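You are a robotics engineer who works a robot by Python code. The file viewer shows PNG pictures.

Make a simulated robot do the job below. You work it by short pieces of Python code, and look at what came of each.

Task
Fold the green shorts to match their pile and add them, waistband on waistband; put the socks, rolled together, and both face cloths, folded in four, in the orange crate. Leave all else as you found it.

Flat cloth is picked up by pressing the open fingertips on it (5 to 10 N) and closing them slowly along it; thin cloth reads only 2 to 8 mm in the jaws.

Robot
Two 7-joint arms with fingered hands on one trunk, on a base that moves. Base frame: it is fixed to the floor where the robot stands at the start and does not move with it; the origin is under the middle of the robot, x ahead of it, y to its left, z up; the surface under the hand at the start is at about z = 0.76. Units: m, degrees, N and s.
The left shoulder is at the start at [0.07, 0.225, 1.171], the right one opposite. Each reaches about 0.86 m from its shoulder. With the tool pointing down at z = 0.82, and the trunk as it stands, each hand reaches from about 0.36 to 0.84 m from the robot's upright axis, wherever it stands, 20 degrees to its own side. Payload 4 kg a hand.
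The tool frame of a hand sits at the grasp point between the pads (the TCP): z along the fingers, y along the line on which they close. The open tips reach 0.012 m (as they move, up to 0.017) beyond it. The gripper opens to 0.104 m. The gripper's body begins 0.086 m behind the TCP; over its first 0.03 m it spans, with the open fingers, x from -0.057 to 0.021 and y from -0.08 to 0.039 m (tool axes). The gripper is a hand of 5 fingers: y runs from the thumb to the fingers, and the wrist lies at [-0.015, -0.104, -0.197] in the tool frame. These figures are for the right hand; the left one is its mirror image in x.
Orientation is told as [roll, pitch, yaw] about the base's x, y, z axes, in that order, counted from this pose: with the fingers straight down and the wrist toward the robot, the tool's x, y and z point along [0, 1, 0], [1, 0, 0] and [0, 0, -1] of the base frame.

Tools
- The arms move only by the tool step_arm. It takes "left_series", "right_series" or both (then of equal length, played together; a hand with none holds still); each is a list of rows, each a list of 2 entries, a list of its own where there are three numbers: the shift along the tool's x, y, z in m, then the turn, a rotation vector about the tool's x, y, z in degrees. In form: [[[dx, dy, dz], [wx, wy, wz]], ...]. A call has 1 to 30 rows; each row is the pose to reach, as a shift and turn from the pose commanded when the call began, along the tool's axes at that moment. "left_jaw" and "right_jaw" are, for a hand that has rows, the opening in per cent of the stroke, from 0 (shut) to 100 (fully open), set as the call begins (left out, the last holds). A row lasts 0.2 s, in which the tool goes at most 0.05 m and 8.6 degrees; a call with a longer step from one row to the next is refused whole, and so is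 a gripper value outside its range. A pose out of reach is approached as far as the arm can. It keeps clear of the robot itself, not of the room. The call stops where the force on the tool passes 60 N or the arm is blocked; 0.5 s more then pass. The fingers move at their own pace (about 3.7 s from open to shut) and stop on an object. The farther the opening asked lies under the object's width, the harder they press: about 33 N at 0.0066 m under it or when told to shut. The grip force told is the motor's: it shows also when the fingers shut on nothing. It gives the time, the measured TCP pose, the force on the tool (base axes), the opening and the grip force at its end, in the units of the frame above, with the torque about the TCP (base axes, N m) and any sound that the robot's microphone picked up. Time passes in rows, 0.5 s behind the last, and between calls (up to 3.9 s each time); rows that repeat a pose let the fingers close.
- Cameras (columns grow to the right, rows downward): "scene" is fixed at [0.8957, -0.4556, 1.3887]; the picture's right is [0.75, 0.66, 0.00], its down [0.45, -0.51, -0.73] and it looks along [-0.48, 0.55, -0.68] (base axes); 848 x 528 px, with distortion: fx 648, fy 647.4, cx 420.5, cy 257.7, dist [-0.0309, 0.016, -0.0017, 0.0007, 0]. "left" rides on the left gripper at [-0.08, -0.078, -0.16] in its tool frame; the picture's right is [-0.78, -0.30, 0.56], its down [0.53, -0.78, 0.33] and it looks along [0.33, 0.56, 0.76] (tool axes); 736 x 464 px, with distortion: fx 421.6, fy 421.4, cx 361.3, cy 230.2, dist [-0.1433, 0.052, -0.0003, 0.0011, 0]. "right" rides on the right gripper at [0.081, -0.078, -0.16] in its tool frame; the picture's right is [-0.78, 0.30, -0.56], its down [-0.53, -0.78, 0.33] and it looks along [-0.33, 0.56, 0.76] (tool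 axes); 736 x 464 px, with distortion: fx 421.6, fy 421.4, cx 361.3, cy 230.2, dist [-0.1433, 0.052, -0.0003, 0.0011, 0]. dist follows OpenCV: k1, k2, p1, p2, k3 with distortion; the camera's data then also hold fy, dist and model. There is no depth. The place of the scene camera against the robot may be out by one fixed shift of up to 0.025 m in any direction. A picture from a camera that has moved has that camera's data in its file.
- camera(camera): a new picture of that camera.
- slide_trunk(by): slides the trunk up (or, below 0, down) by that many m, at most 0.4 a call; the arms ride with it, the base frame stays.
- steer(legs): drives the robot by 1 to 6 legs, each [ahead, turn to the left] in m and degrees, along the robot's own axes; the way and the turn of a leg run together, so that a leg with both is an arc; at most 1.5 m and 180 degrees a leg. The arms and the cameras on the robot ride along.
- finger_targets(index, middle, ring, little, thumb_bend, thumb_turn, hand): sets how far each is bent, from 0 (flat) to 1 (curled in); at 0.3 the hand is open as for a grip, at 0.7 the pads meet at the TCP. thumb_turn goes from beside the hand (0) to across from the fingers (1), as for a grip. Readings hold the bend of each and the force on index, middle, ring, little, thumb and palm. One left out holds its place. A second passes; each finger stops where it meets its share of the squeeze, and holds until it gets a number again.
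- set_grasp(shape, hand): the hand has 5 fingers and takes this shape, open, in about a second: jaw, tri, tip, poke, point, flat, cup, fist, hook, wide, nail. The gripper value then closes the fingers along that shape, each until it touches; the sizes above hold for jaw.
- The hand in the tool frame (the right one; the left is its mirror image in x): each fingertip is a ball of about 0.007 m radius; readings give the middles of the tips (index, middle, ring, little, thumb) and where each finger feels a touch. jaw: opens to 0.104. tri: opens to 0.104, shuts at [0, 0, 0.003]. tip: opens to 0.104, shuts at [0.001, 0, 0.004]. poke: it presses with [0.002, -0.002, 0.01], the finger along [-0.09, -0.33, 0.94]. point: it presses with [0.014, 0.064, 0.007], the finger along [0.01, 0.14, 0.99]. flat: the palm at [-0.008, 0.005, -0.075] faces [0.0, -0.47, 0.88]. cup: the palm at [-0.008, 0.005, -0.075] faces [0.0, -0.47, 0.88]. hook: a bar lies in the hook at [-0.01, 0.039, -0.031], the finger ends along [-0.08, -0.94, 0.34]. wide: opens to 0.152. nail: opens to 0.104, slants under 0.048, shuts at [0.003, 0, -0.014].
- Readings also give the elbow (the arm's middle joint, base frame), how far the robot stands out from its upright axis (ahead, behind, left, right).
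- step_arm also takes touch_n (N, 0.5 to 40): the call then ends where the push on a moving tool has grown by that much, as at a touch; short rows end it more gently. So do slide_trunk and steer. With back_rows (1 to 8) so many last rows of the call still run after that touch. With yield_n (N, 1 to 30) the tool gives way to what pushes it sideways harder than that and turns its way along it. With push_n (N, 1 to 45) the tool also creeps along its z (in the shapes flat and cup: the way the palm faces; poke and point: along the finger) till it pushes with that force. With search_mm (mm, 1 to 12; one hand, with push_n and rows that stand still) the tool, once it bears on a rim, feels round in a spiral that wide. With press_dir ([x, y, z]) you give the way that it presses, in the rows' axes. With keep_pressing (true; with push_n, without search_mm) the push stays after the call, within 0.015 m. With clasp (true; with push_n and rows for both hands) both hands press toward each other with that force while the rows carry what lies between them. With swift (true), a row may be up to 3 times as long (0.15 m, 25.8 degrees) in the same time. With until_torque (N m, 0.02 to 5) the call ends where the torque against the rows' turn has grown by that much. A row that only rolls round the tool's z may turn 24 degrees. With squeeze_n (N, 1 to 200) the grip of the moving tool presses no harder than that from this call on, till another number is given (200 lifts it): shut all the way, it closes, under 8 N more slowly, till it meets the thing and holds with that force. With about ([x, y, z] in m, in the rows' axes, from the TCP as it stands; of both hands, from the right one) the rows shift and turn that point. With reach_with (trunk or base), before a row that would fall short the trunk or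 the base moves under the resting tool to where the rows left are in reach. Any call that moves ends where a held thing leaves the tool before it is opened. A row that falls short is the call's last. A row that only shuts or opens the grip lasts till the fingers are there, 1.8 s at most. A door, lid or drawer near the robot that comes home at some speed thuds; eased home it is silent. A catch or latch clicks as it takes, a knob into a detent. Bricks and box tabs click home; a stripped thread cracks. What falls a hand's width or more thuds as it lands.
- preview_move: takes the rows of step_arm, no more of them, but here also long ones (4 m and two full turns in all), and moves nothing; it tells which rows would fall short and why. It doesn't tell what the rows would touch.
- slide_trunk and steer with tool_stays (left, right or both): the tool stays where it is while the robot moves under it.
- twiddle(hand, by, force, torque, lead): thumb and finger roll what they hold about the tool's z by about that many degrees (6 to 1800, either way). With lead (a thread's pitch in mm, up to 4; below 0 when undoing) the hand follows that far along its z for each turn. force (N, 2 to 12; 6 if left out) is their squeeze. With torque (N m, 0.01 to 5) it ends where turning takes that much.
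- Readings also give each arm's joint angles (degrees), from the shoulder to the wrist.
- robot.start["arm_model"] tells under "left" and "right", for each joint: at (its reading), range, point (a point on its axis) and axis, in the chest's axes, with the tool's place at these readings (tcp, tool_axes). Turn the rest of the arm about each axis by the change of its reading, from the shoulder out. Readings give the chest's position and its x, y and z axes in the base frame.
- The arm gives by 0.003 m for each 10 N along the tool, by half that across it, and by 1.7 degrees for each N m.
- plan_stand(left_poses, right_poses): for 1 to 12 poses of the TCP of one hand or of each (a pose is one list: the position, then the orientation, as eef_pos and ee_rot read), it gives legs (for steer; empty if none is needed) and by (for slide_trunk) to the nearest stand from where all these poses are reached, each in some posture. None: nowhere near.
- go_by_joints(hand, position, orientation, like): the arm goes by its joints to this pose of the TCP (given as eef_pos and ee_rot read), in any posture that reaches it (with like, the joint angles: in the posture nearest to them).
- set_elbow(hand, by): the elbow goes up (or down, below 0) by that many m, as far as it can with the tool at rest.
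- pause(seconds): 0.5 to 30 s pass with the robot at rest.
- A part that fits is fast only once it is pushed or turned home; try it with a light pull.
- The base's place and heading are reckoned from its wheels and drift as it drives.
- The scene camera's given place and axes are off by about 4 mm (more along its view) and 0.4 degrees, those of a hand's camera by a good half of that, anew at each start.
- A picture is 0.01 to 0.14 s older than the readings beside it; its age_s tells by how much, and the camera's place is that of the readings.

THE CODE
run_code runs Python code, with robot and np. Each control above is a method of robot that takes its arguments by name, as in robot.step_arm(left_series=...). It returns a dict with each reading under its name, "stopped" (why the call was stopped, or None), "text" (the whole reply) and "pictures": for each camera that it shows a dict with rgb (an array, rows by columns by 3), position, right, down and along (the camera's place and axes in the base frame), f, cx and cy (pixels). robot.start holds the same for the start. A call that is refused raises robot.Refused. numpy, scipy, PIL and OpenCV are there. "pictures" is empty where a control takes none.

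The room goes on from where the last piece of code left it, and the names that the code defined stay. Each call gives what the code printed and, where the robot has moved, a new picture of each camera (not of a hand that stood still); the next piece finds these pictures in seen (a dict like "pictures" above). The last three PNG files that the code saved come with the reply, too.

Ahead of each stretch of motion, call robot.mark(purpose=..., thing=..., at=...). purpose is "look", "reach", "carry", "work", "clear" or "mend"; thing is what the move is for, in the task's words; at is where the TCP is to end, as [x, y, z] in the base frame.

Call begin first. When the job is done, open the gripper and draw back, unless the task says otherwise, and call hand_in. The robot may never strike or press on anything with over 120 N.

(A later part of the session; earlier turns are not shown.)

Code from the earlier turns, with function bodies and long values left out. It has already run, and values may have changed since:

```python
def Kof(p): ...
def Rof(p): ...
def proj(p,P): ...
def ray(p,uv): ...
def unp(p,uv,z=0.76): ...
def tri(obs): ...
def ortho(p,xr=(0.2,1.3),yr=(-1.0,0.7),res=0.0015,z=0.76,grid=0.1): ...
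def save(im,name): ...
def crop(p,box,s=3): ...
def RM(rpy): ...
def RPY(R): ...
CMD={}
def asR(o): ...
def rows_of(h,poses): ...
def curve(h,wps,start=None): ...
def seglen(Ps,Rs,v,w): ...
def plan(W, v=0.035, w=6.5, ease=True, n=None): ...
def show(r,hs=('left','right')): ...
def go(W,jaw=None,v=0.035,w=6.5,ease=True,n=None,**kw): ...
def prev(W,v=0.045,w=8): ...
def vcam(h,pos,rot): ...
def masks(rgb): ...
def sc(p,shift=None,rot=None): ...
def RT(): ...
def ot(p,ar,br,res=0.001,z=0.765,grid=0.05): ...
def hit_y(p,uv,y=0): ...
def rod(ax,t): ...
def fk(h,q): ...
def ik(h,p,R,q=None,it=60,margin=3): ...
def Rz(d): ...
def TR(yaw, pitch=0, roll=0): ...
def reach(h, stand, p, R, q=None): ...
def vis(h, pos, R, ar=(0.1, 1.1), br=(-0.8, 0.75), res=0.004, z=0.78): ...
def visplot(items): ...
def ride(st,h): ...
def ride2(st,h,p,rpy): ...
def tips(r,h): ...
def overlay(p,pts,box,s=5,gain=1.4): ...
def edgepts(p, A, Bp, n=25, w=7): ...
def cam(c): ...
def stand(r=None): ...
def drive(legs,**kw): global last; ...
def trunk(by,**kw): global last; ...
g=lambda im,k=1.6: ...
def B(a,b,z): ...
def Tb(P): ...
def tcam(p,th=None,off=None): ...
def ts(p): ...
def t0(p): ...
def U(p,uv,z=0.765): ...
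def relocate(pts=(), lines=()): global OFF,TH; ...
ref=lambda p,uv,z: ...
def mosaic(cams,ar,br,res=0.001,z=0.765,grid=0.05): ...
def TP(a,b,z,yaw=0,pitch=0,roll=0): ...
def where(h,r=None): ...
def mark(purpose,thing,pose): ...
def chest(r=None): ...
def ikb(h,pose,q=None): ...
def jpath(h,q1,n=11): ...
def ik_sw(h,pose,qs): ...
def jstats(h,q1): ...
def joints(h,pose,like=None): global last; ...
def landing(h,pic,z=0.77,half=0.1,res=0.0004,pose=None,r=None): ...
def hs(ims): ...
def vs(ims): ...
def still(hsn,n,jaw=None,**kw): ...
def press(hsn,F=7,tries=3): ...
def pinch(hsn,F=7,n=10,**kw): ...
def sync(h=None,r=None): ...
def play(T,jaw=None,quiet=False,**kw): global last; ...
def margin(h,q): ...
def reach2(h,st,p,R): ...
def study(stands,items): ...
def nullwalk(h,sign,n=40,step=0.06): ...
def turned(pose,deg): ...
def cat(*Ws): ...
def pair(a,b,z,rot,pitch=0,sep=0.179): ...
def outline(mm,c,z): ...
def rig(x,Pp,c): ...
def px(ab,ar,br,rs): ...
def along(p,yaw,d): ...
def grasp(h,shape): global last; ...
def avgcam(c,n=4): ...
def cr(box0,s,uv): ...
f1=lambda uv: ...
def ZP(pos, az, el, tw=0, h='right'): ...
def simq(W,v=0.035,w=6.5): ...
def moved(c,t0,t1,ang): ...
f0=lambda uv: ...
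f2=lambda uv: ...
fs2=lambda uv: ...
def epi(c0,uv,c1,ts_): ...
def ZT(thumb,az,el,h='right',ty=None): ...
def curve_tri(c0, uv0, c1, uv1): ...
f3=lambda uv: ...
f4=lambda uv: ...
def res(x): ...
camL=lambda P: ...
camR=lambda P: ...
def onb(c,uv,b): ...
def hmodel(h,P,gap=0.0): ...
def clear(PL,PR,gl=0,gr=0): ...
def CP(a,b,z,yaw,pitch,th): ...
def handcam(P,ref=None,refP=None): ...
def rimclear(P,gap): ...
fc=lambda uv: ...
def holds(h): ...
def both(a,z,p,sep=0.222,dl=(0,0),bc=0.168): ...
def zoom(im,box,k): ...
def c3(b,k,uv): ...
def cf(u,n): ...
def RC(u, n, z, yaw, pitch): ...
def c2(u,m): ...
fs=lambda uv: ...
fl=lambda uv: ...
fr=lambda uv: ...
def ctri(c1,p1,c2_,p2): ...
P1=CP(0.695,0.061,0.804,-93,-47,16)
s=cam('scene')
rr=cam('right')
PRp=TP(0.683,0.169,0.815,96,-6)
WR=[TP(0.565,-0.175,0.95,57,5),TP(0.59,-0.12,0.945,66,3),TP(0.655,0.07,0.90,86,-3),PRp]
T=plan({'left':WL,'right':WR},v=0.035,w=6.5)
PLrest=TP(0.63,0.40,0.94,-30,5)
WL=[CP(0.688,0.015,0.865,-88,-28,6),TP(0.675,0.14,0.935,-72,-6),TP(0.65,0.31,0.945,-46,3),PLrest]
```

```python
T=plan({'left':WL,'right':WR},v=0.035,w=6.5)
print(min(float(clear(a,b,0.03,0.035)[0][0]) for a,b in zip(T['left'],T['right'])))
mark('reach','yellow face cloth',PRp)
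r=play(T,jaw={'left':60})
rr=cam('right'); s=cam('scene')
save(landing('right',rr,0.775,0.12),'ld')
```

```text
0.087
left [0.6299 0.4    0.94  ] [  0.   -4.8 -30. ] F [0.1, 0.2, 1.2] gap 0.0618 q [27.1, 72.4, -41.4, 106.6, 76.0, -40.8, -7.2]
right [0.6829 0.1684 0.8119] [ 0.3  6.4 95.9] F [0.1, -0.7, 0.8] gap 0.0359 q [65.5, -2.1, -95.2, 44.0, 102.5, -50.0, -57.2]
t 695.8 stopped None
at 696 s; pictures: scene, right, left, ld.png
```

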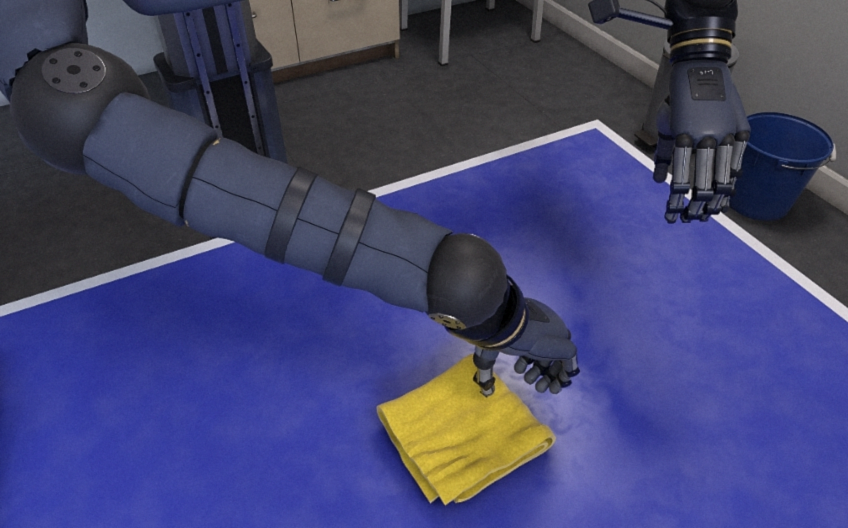

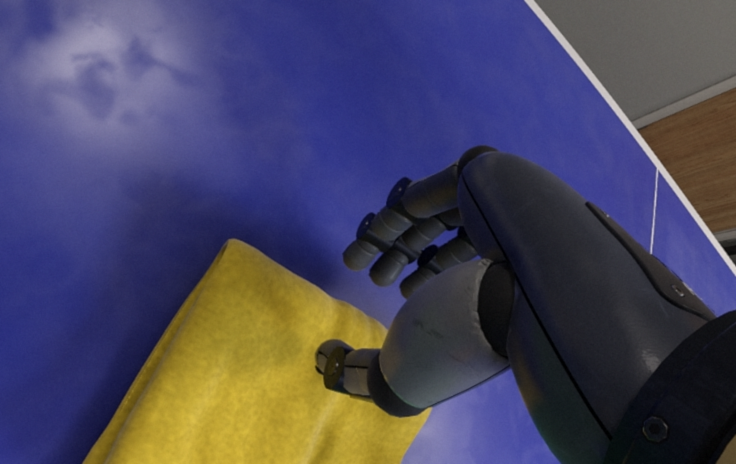

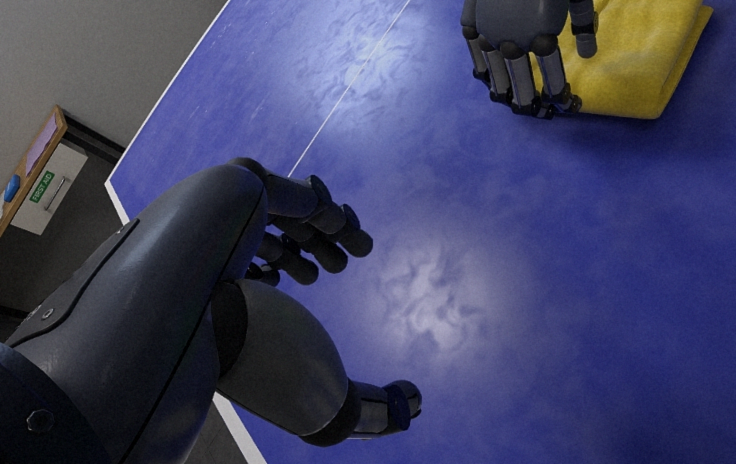

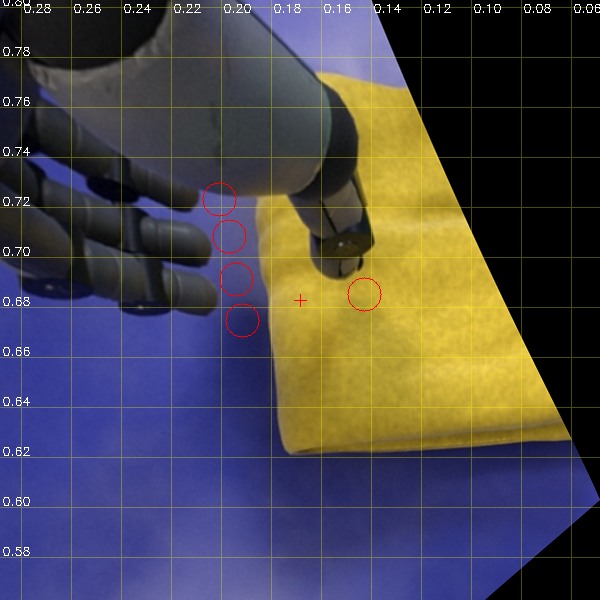

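```python
P0=TP(0.684,0.1705,0.788,96,-6)
mark('reach','yellow face cloth',P0)
r=go({'right':[P0]},v=0.012,ease=False,quiet=True)
press(['right'],6)
c=Tb(CMD['right'][0]); print(c, where('right'))
rr=cam('right'); ll=cam('left')
save(g(zoom(ll['rgb'],(440,0,736,170),3),1.4),'l')
```

```text
press [3.7] [0.7812]
press [3.2] [0.7799]
press [6.8] [0.7786]
[0.6849 0.1696 0.7752] (array([0.6849, 0.1696, 0.7786]), array([-0.2,  6. , 95.9]))
at 701 s; pictures: scene, right, l.png
```

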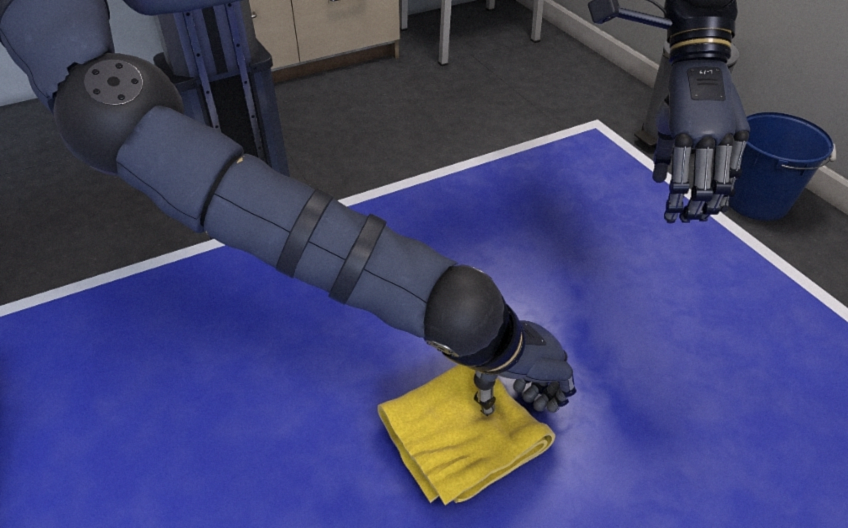

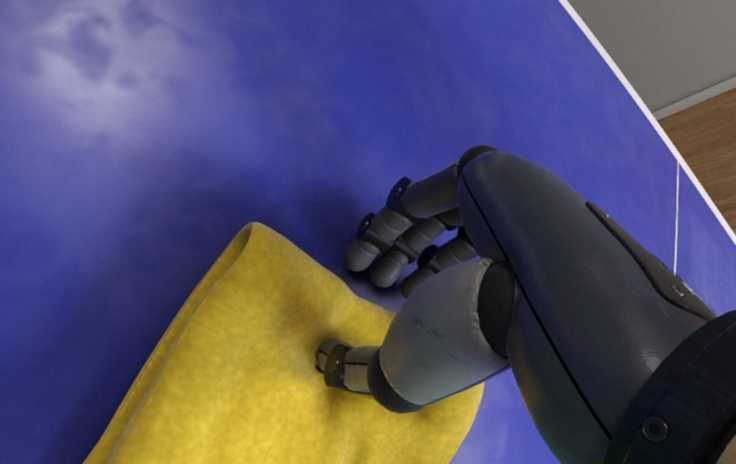

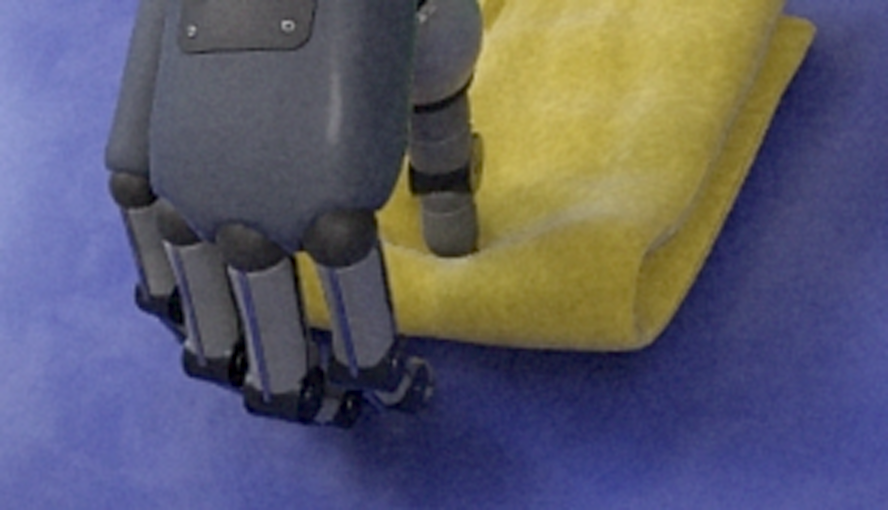

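```python
P1=TP(0.687,0.1505,0.7765,96,-21)
T={'right':plan({'right':[P1]},n=6,ease=False)['right']+[P1]*3}
r=play(T,jaw={'right':0},push_n=5)
holds('right')
rr=cam('right'); ll=cam('left')
save(g(zoom(ll['rgb'],(440,0,736,170),3),1.4),'l')
save(g(zoom(rr['rgb'],(180,160,480,464),3),1.2),'r')
```

```text
right [0.6877 0.1494 0.7795] [ 0.1 21.1 96. ] F [-1.2, -0.8, 3.9] gap 0.0 q [64.3, -13.2, -99.9, 26.9, 95.8, -56.6, -56.2]
t 703.6 stopped None
right holds [[0.0049, 0.0055, 0.0034], [-0.0091, 0.0061, 0.0056], [-0.0285, -0.0001, 0.0002], [-0.0431, 0.0017, -0.0115], [-0.0011, -0.014, 0.0043]]
at 704 s; pictures: scene, right, l.png, r.png
```

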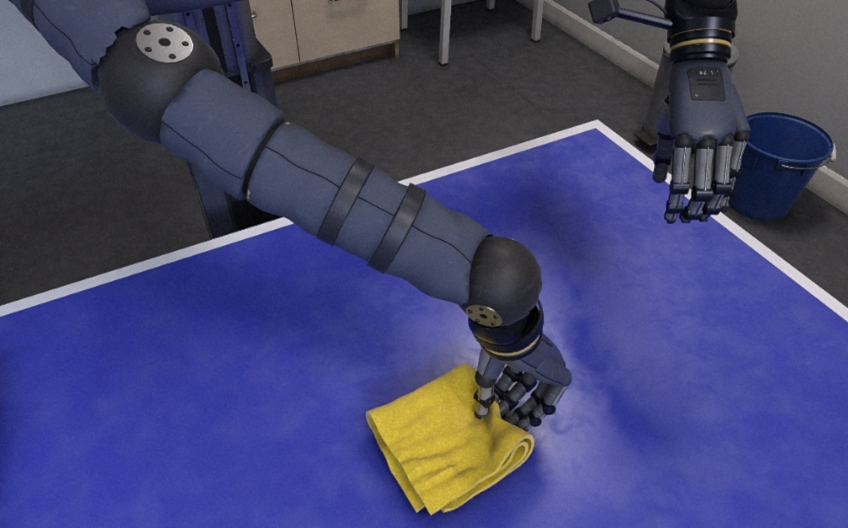

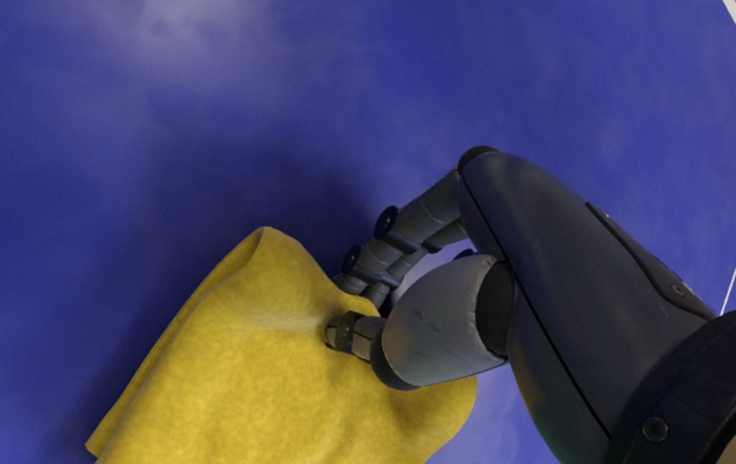

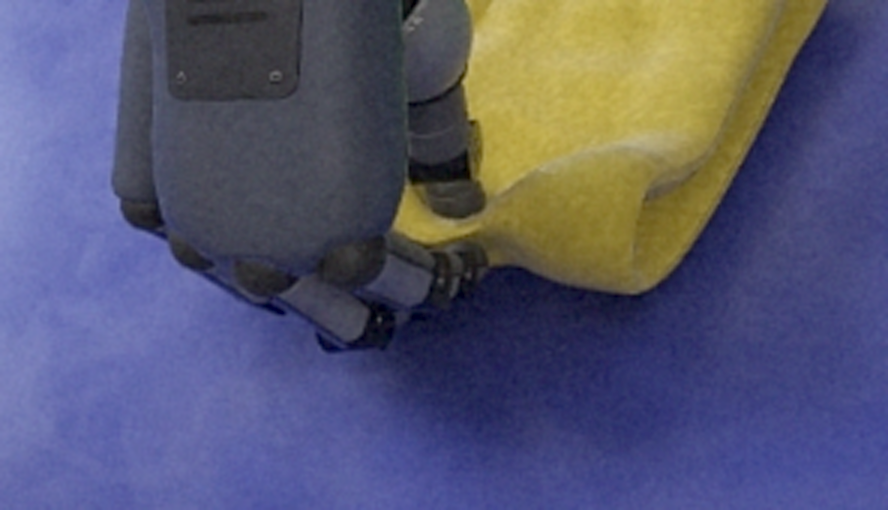

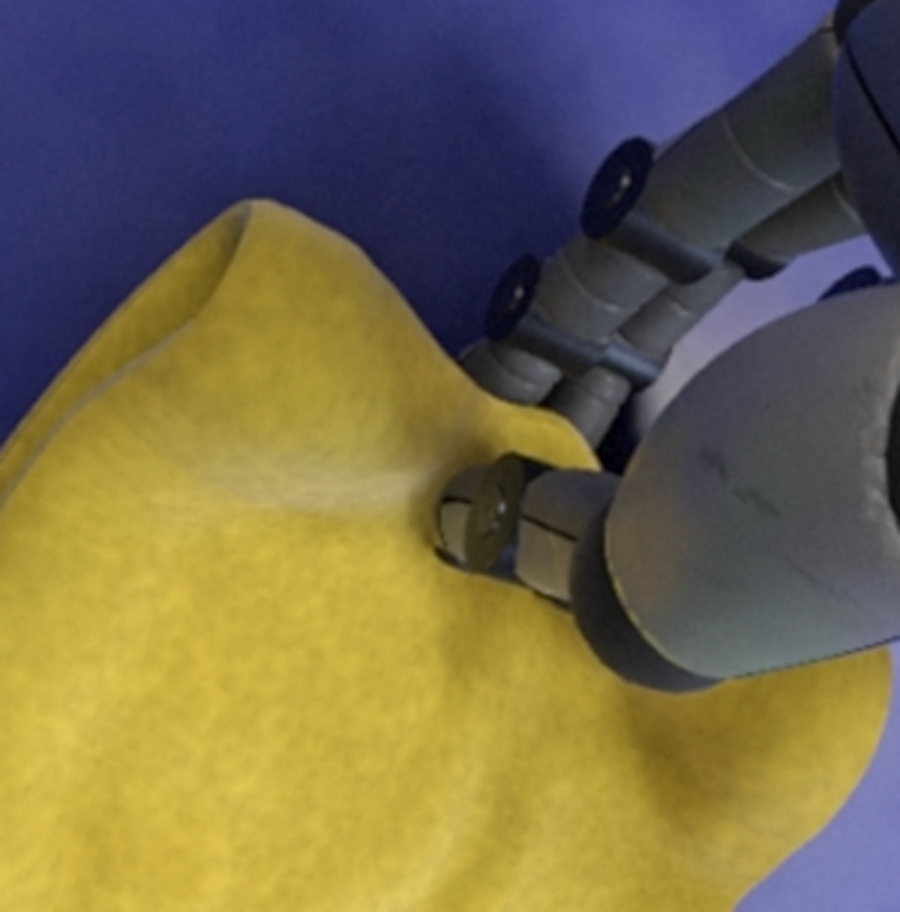

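```python
W={'right':[TP(0.688,0.132,0.83,95,-21),TP(0.686,0.085,0.90,88,-20),TP(0.678,0.0,0.955,70,-16)]}
mark('carry','yellow face cloth',TP(0.797,-0.482,0.828))
r=go(W,v=0.025,w=5)
holds('right')
s=cam('scene'); ll=cam('left'); rr=cam('right')
```

```text
right [0.6774 0.0005 0.9552] [ 0.  15.6 70.3] F [1.0, -0.2, -0.5] gap 0.0 q [77.5, 30.5, -89.1, 89.4, 82.6, -63.3, -9.2]
t 707.2 stopped None
right holds [[0.0078, 0.0037, 0.0035], [-0.0108, 0.0052, 0.0052], [-0.0285, -0.0001, 0.0002], [-0.0431, 0.0017, -0.0115], [-0.0038, -0.013, 0.0025]]
at 709 s; pictures: scene, right
```

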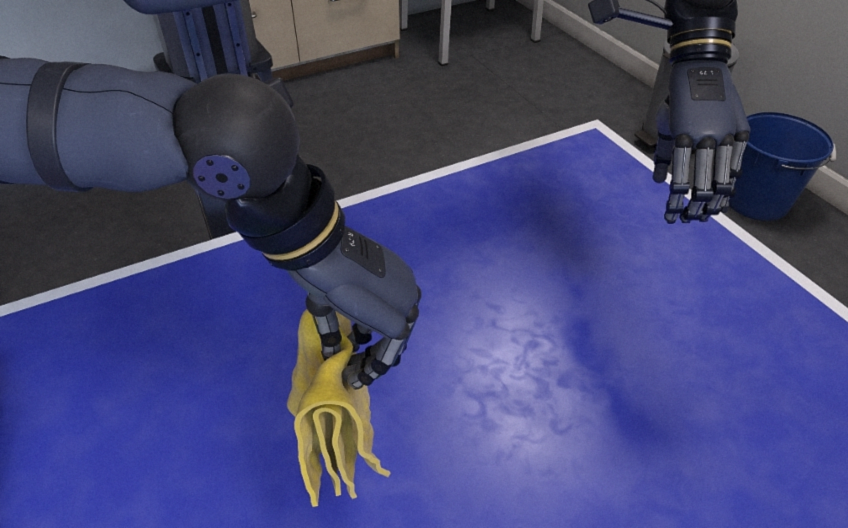

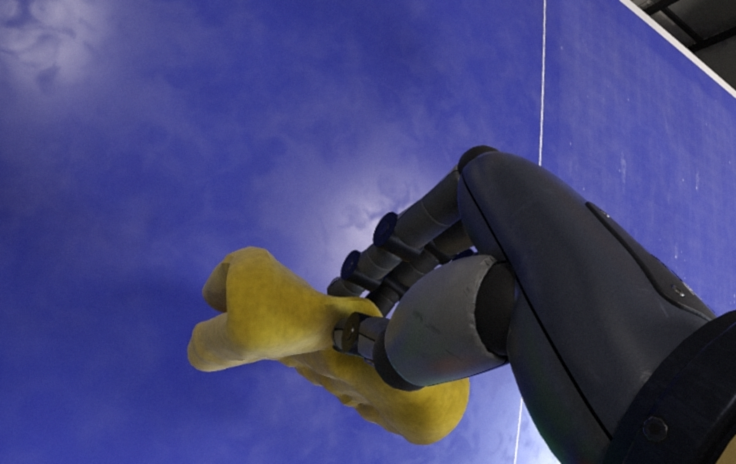

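```python
S=ts(s); R_=tcam(rr)
save(g(zoom(s['rgb'],(260,280,440,520),4),1.2),'s')
save(g(zoom(rr['rgb'],(160,220,500,464),3),1.4),'r')
pR,RR=CMD['right']
for nm,us,ur in (('index end top',(308,313),(228,290)),('little end top',(322,404),(455,420)),('index end low',(291,408),(192,350))):
    X,e=tri([(S,us),(R_,ur)]); print(nm,X.round(3),e,(RR.T@(B(*X)-pR)).round(3))
for z in (0.83,0.84,0.85): print(z,[unp(S,u,z)[0].round(3) for u in ((315,505),(338,495),(354,497),(389,474))])
```

```text
index end top [ 0.62  -0.006  0.949] [0.0056, 0.0056] [ 0.052 -0.023  0.013]
little end top [ 0.73  -0.04   0.973] [0.0031, 0.0031] [-0.063 -0.025 -0.012]
index end low [ 0.624 -0.045  0.829] [0.0023, 0.0023] [ 0.035 -0.024  0.138]
0.83 [array([ 0.73 , -0.061,  0.83 ]), array([ 0.73, -0.04,  0.83]), array([ 0.739, -0.028,  0.83 ]), array([0.733, 0.01 , 0.83 ])]
0.84 [array([ 0.735, -0.062,  0.84 ]), array([ 0.735, -0.041,  0.84 ]), array([ 0.743, -0.029,  0.84 ]), array([0.738, 0.008, 0.84 ])]
0.85 [array([ 0.74 , -0.062,  0.85 ]), array([ 0.74 , -0.042,  0.85 ]), array([ 0.748, -0.03 ,  0.85 ]), array([0.743, 0.006, 0.85 ])]
at 709 s; pictures: s.png, r.png
```

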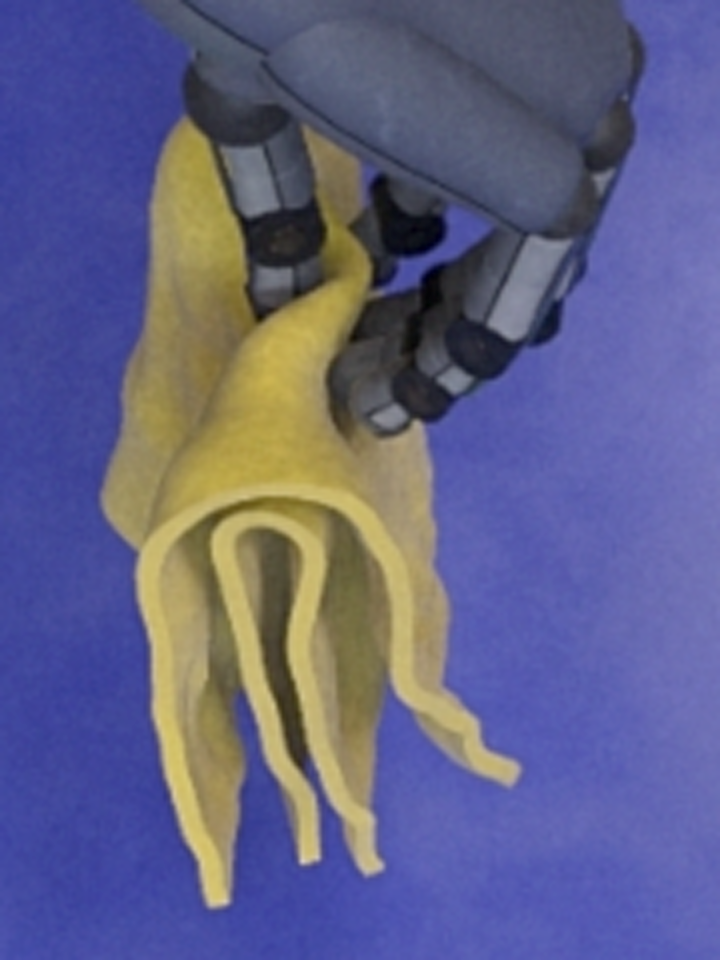

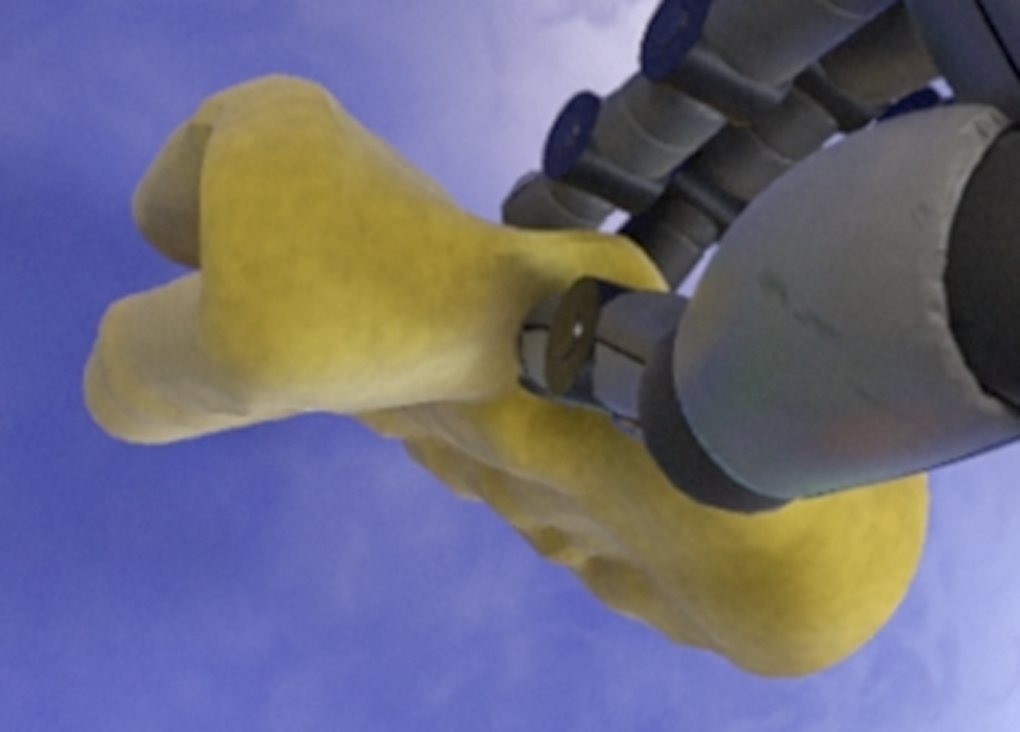

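```python
W1=[TP(0.66,-0.15,0.985,40,-15),TP(0.628,-0.36,0.988,0,-19),TP(0.608,-0.468,0.978,-19,-22),TP(0.610,-0.478,0.950,-20,-22)]
W2=[TP(0.645,-0.479,0.930,-17,-21),TP(0.682,-0.48,0.912,-12,-18),TP(0.725,-0.481,0.885,-6,-12),TP(0.765,-0.482,0.862,-2,-6),TP(0.795,-0.482,0.830,0,0)]
simq({'right':W1+W2},0.02,4)
print([rimclear(w,0.0) for w in W1+W2])
print('fall short' in prev({'right':W1+W2})['text'])
```

```text
right 0 [ 0.677 -0.006  0.957] [ 78.  32. -89.  90.  82. -63.  -8.] 0.0
right 3 [ 0.671 -0.059  0.971] [ 79.  41. -89.  98.  80. -63.   2.] 0.0
right 6 [ 0.664 -0.116  0.982] [ 79.  50. -88. 103.  78. -64.  10.] 0.0
right 9 [ 0.657 -0.174  0.986] [ 79.  59. -88. 107.  76. -64.  17.] 0.0
right 12 [ 0.648 -0.232  0.987] [ 79.  67. -88. 107.  76. -64.  21.] 0.0
right 15 [ 0.64  -0.29   0.988] [ 78.  73. -88. 107.  76. -65.  25.] 0.0
right 18 [ 0.63  -0.348  0.988] [ 78.  79. -88. 104.  77. -65.  28.] 0.0
right 21 [ 0.617 -0.412  0.986] [ 78.  84. -88.  99.  79. -66.  28.] 0.0
right 24 [ 0.608 -0.466  0.979] [ 77.  86. -88.  92.  81. -66.  30.] 0.0
right 27 [ 0.628 -0.48   0.937] [ 74.  81. -91.  84.  82. -59.  27.] 0.0
right 30 [ 0.683 -0.48   0.911] [ 72.  72. -91.  71.  85. -52.  17.] 0.0
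right 33 [ 0.733 -0.481  0.88 ] [ 67.  65. -89.  60.  90. -42.   4.] 0.0
right 36 [ 0.781 -0.482  0.847] [ 61.  55. -84.  44. 101. -33. -15.] 0.0
right 38 [ 0.795 -0.482  0.83 ] [ 58.  51. -79.  37. 106. -30. -25.] 0.0
[(0.137, 'i', 0.635), (0.137, 'i', 0.635), (0.128, 'i', 0.635), (0.1, 'i', 0.635), (0.08, 'i', 0.635), (0.076, 'th', 0.635), (0.083, 'i', -0.395), (0.071, 'pip1', 0.863), (0.032, 'pip1', 0.863)]
every row is in reach
right fingertips at the last pose, as now bent (base frame): [[0.608, -0.712, 0.828], [0.603, -0.73, 0.827], [0.592, -0.743, 0.832], [0.589, -0.758, 0.844], [0.588, -0.716, 0.829]]
False
at 709 s; pictures: scene
```

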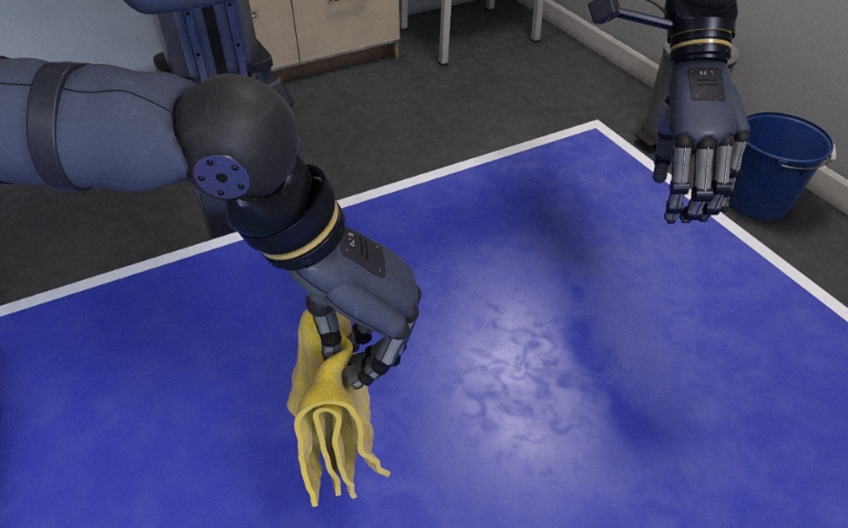

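```python
W1[-1]=TP(0.611,-0.478,0.954,-20,-22)
r=go({'right':W1},v=0.032,w=6)
holds('right')
rr=cam('right'); rrA=rr
save(g(rr['rgb'],1.3),'r')
save(ot(rr,(0.50,0.90),(-0.74,-0.33),0.0005,0.79,0.05),'o')
```

```text
right [ 0.6093 -0.4781  0.956 ] [ -0.4  21.8 -20.2] F [2.2, -3.0, -0.3] gap 0.0 q [71.4, 84.9, -85.8, 89.3, 80.4, -62.4, 30.1]
t 713.8 stopped None
right holds [[0.0067, -0.0003, 0.0032], [-0.0124, 0.0062, 0.0059], [-0.028, 0.0014, 0.0008], [-0.0431, 0.0017, -0.0115], [-0.0088, -0.0124, 0.0017]]
at 715 s; pictures: scene, right, r.png, o.png
```

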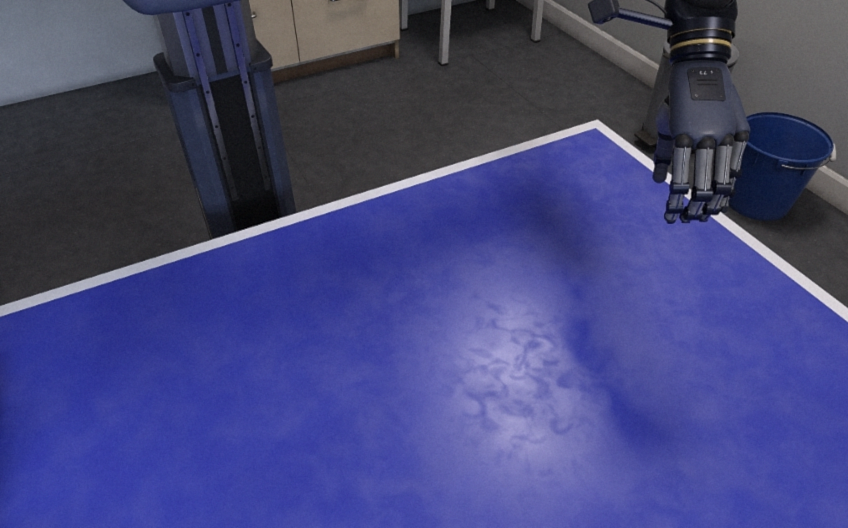

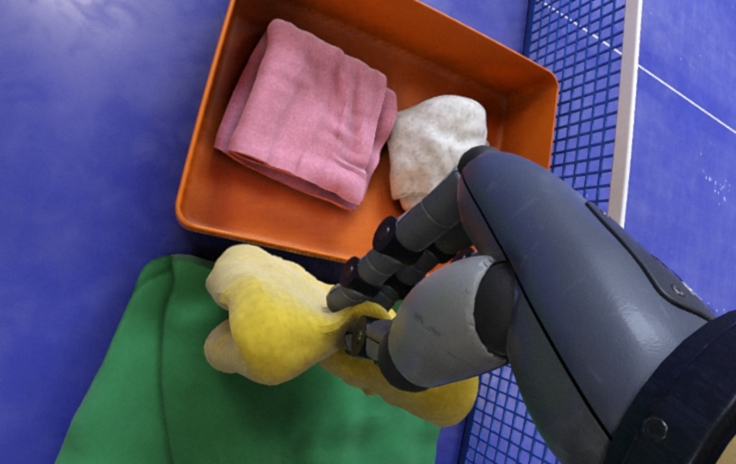

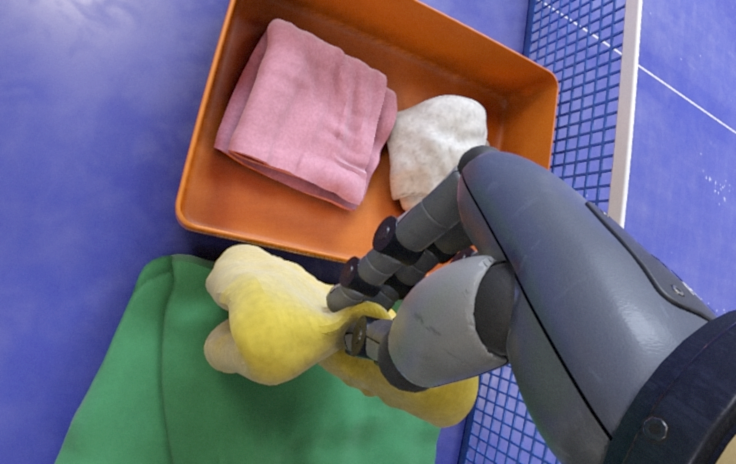

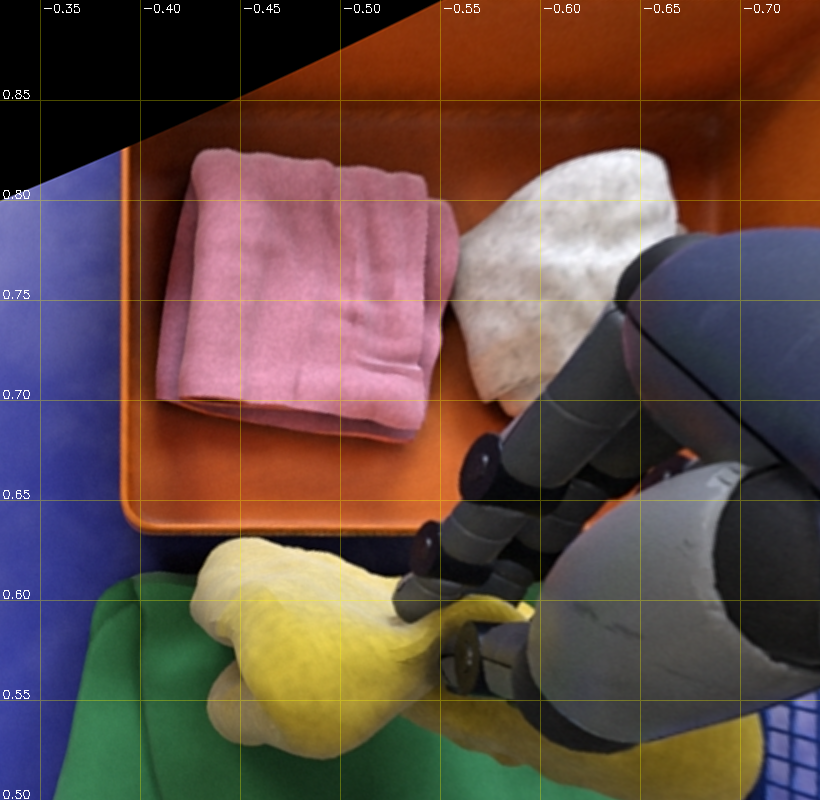

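```python
W2=[TP(0.620,-0.478,0.942,-19,-22),TP(0.648,-0.479,0.926,-17,-21),TP(0.684,-0.48,0.908,-12,-18),TP(0.727,-0.481,0.882,-7,-12),TP(0.765,-0.482,0.858,-4,-6)]
r=go({'right':W2},v=0.018,w=4)
holds('right')
rr=cam('right')
save(ot(rr,(0.58,0.90),(-0.66,-0.34),0.0004,0.81,0.05),'o')
```

```text
right [ 0.7647 -0.4818  0.8585] [ 0.4  6.2 -4.5] F [-0.4, -0.1, 0.1] gap 0.0 q [63.1, 59.0, -85.3, 50.8, 93.1, -36.3, -3.0]
t 718.1 stopped None
right holds [[0.0067, -0.0003, 0.0032], [-0.0131, 0.0073, 0.0054], [-0.028, 0.0014, 0.0008], [-0.0431, 0.0017, -0.0115], [-0.0083, -0.011, 0.0026]]
at 718 s; pictures: scene, right, o.png
```

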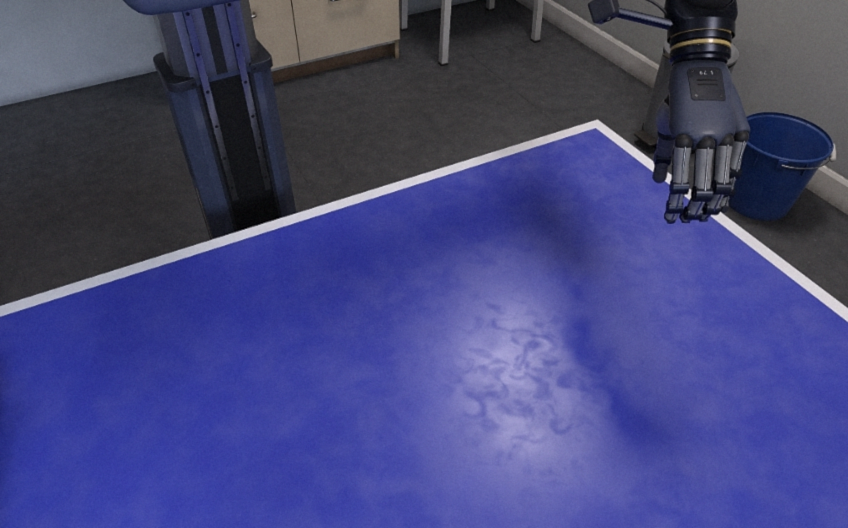

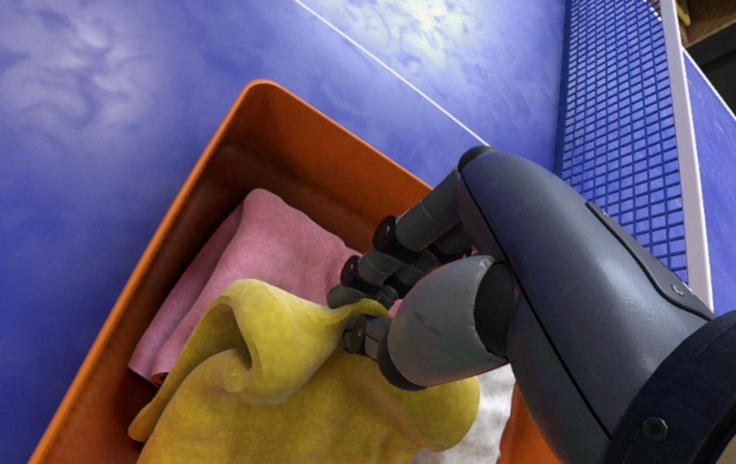

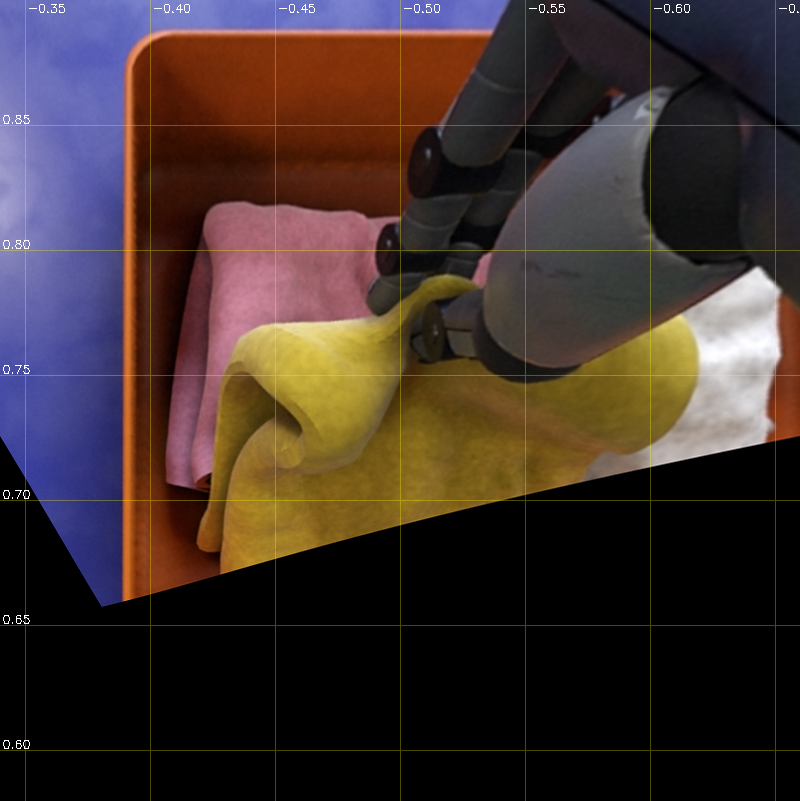

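```python
W3=[TP(0.785,-0.481,0.843,-3,-4),TP(0.798,-0.480,0.824,-2,-1)]
print(rimclear(W3[-1],0.0),rimclear(W3[-1],0.031))
simq({'right':W3},0.012,4)
r=go({'right':W3},v=0.012,w=4)
holds('right')
rr=cam('right')
save(ot(rr,(0.62,0.90),(-0.66,-0.36),0.0004,0.81,0.05),'o')
```

```text
(0.025, 'pip1', 0.863) (0.019, 'pip1', 0.863)
right 0 [ 0.768 -0.482  0.857] [ 63.  58. -85.  50.  94. -36.  -4.] 0.0
right 3 [ 0.787 -0.481  0.841] [ 61.  53. -82.  41.  98. -34. -13.] 0.0
right 6 [ 0.798 -0.48   0.824] [ 58.  49. -78.  34. 103. -31. -22.] 0.0
right [ 0.7978 -0.4804  0.8237] [-0.3  1.1 -1.8] F [-0.6, -0.1, 1.4] gap 0.0 q [57.7, 49.1, -77.5, 34.4, 102.0, -31.3, -21.7]
t 720.2 stopped None
right holds [[0.0063, 0.0016, 0.0031], [-0.0136, 0.0068, 0.0069], [-0.028, 0.0014, 0.0008], [-0.0431, 0.0017, -0.0115], [-0.0083, -0.011, 0.0026]]
at 721 s; pictures: scene, right, o.png
```

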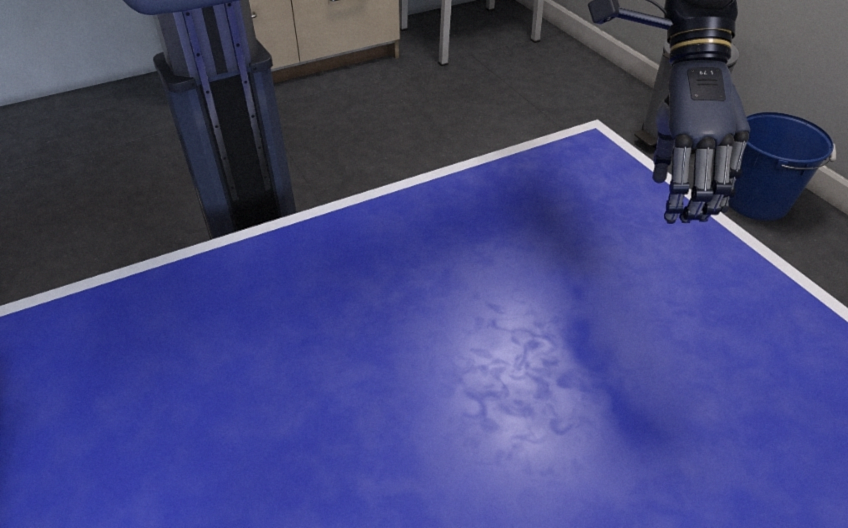

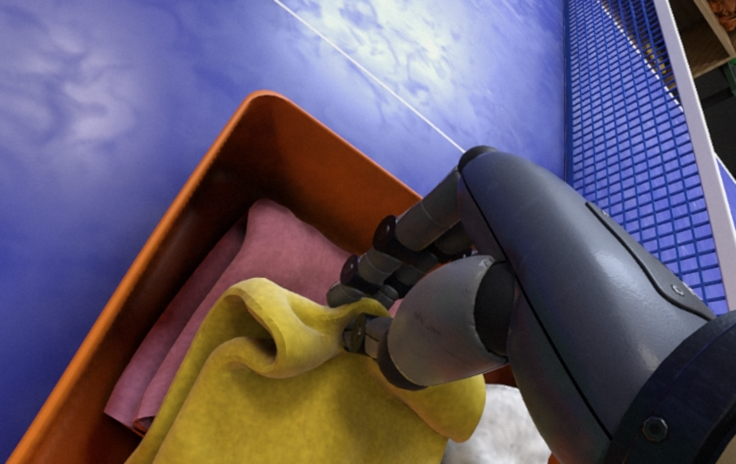

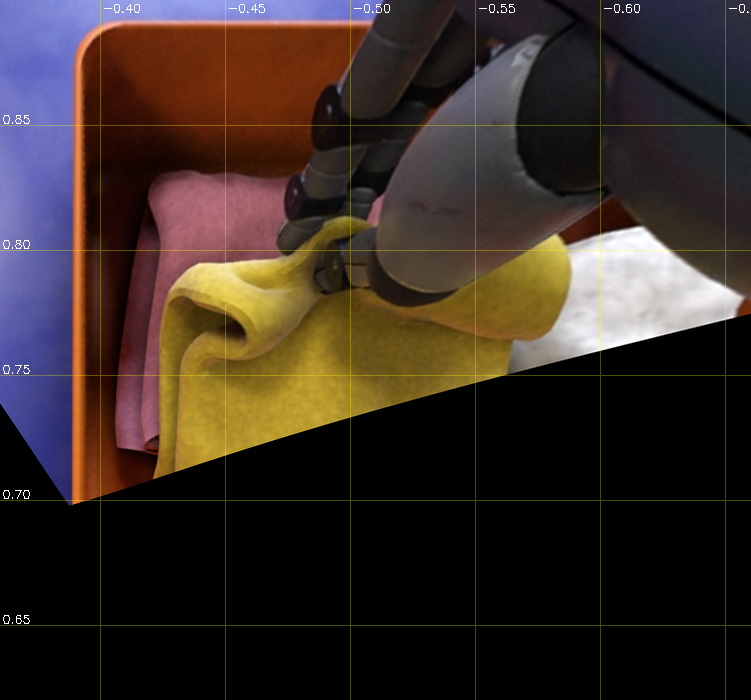

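```python
P1=TP(0.805,-0.480,0.824,-2,1)
W4=[TP(0.807,-0.480,0.842,-2,2),TP(0.800,-0.479,0.872,-2,0)]
print(rimclear(P1,0.031),[rimclear(w,0.031) for w in W4]); simq({'right':[P1]+W4},0.012,4)
mark('clear','yellow face cloth',W4[-1])
T1=plan({'right':[P1]},n=4,ease=False)['right']
sv=CMD['right']; CMD['right']=P1; T2=plan({'right':W4},v=0.014)['right']; CMD['right']=sv
r=play({'right':T1+[P1]*2+T2},jaw={'right':30})
rr=cam('right')
save(ot(rr,(0.62,0.90),(-0.66,-0.36),0.0004,0.81,0.05),'o')
```

```text
(0.016, 'pip1', 0.863) [(0.025, 'i', 0.863), (0.043, 'i', 0.863)]
right 0 [ 0.802 -0.48   0.824] [ 57.  48. -77.  33. 103. -30. -23.] 0.0
right 3 [ 0.806 -0.48   0.85 ] [ 60.  52. -79.  40. 100. -30. -17.] 0.0
right 6 [ 0.8   -0.479  0.872] [ 62.  56. -81.  46.  96. -33. -11.] 0.0
right [ 0.7999 -0.4791  0.8718] [ 0.1 -0.3 -2. ] F [-1.1, -0.9, -0.6] gap 0.0313 q [63.5, 56.2, -83.9, 46.3, 97.8, -31.4, -10.9]
t 723.4 stopped None
at 723 s; pictures: scene, right, o.png
```

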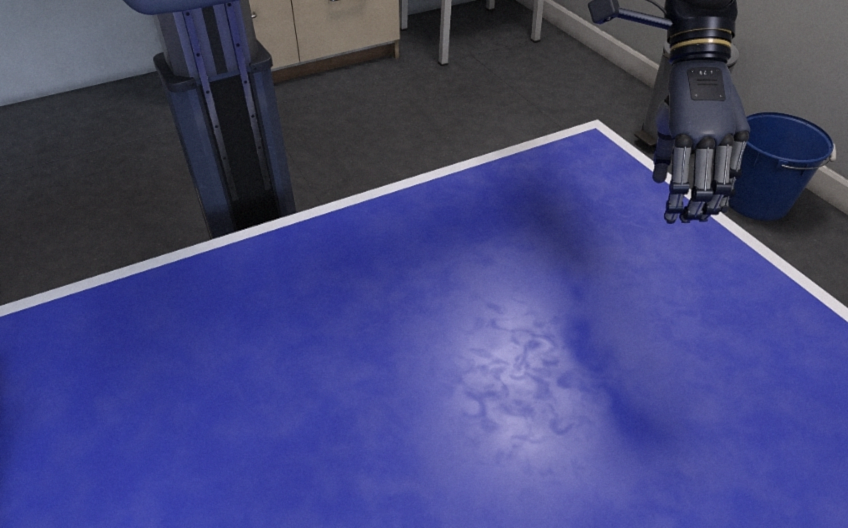

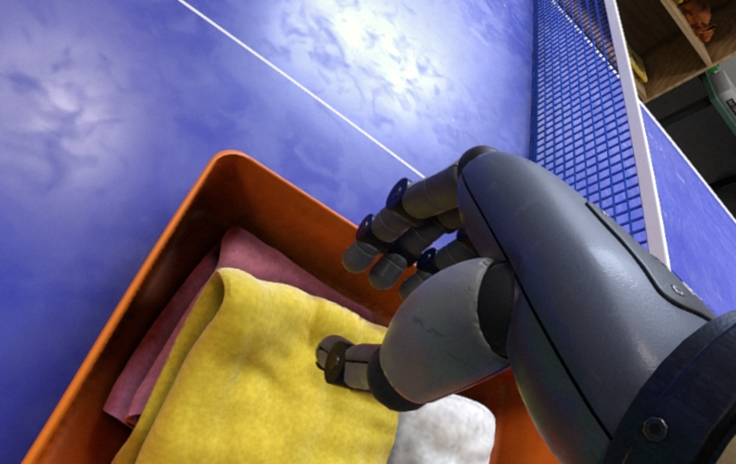

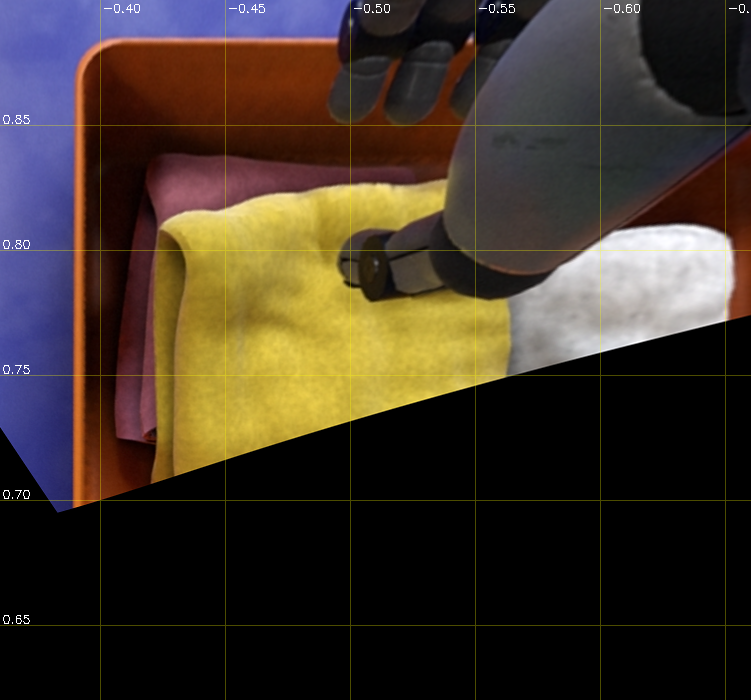

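```python
W5=[TP(0.75,-0.478,0.915,-4,-5),TP(0.62,-0.475,0.945,-12,-12)]
simq({'right':W5},0.03,6)
mark('clear','orange crate',W5[-1])
r=go({'right':W5},jaw={'right':40},v=0.03)
rr=avgcam('right') if False else cam('right')
save(ot(rr,(0.60,0.90),(-0.72,-0.36),0.0004,0.80,0.05),'o')
save(g(zoom(rr['rgb'],(160,60,520,330),3),1.2),'r')
```

```text
right 0 [ 0.793 -0.479  0.88 ] [ 65.  58. -85.  50.  96. -32.  -8.] 0.0
right 3 [ 0.733 -0.478  0.922] [ 71.  71. -90.  70.  85. -41.  10.] 0.0
right 6 [ 0.653 -0.476  0.943] [ 73.  83. -91.  88.  78. -47.  24.] 0.0
right 8 [ 0.62  -0.475  0.945] [ 73.  88. -92.  94.  76. -48.  27.] 0.0
right [ 0.6202 -0.4748  0.9458] [ -0.   11.8 -12.1] F [4.4, -2.3, 2.2] gap 0.0397 q [68.6, 88.2, -87.3, 94.3, 75.9, -48.3, 27.4]
t 725.8 stopped None
at 726 s; pictures: scene, right, o.png, r.png
```

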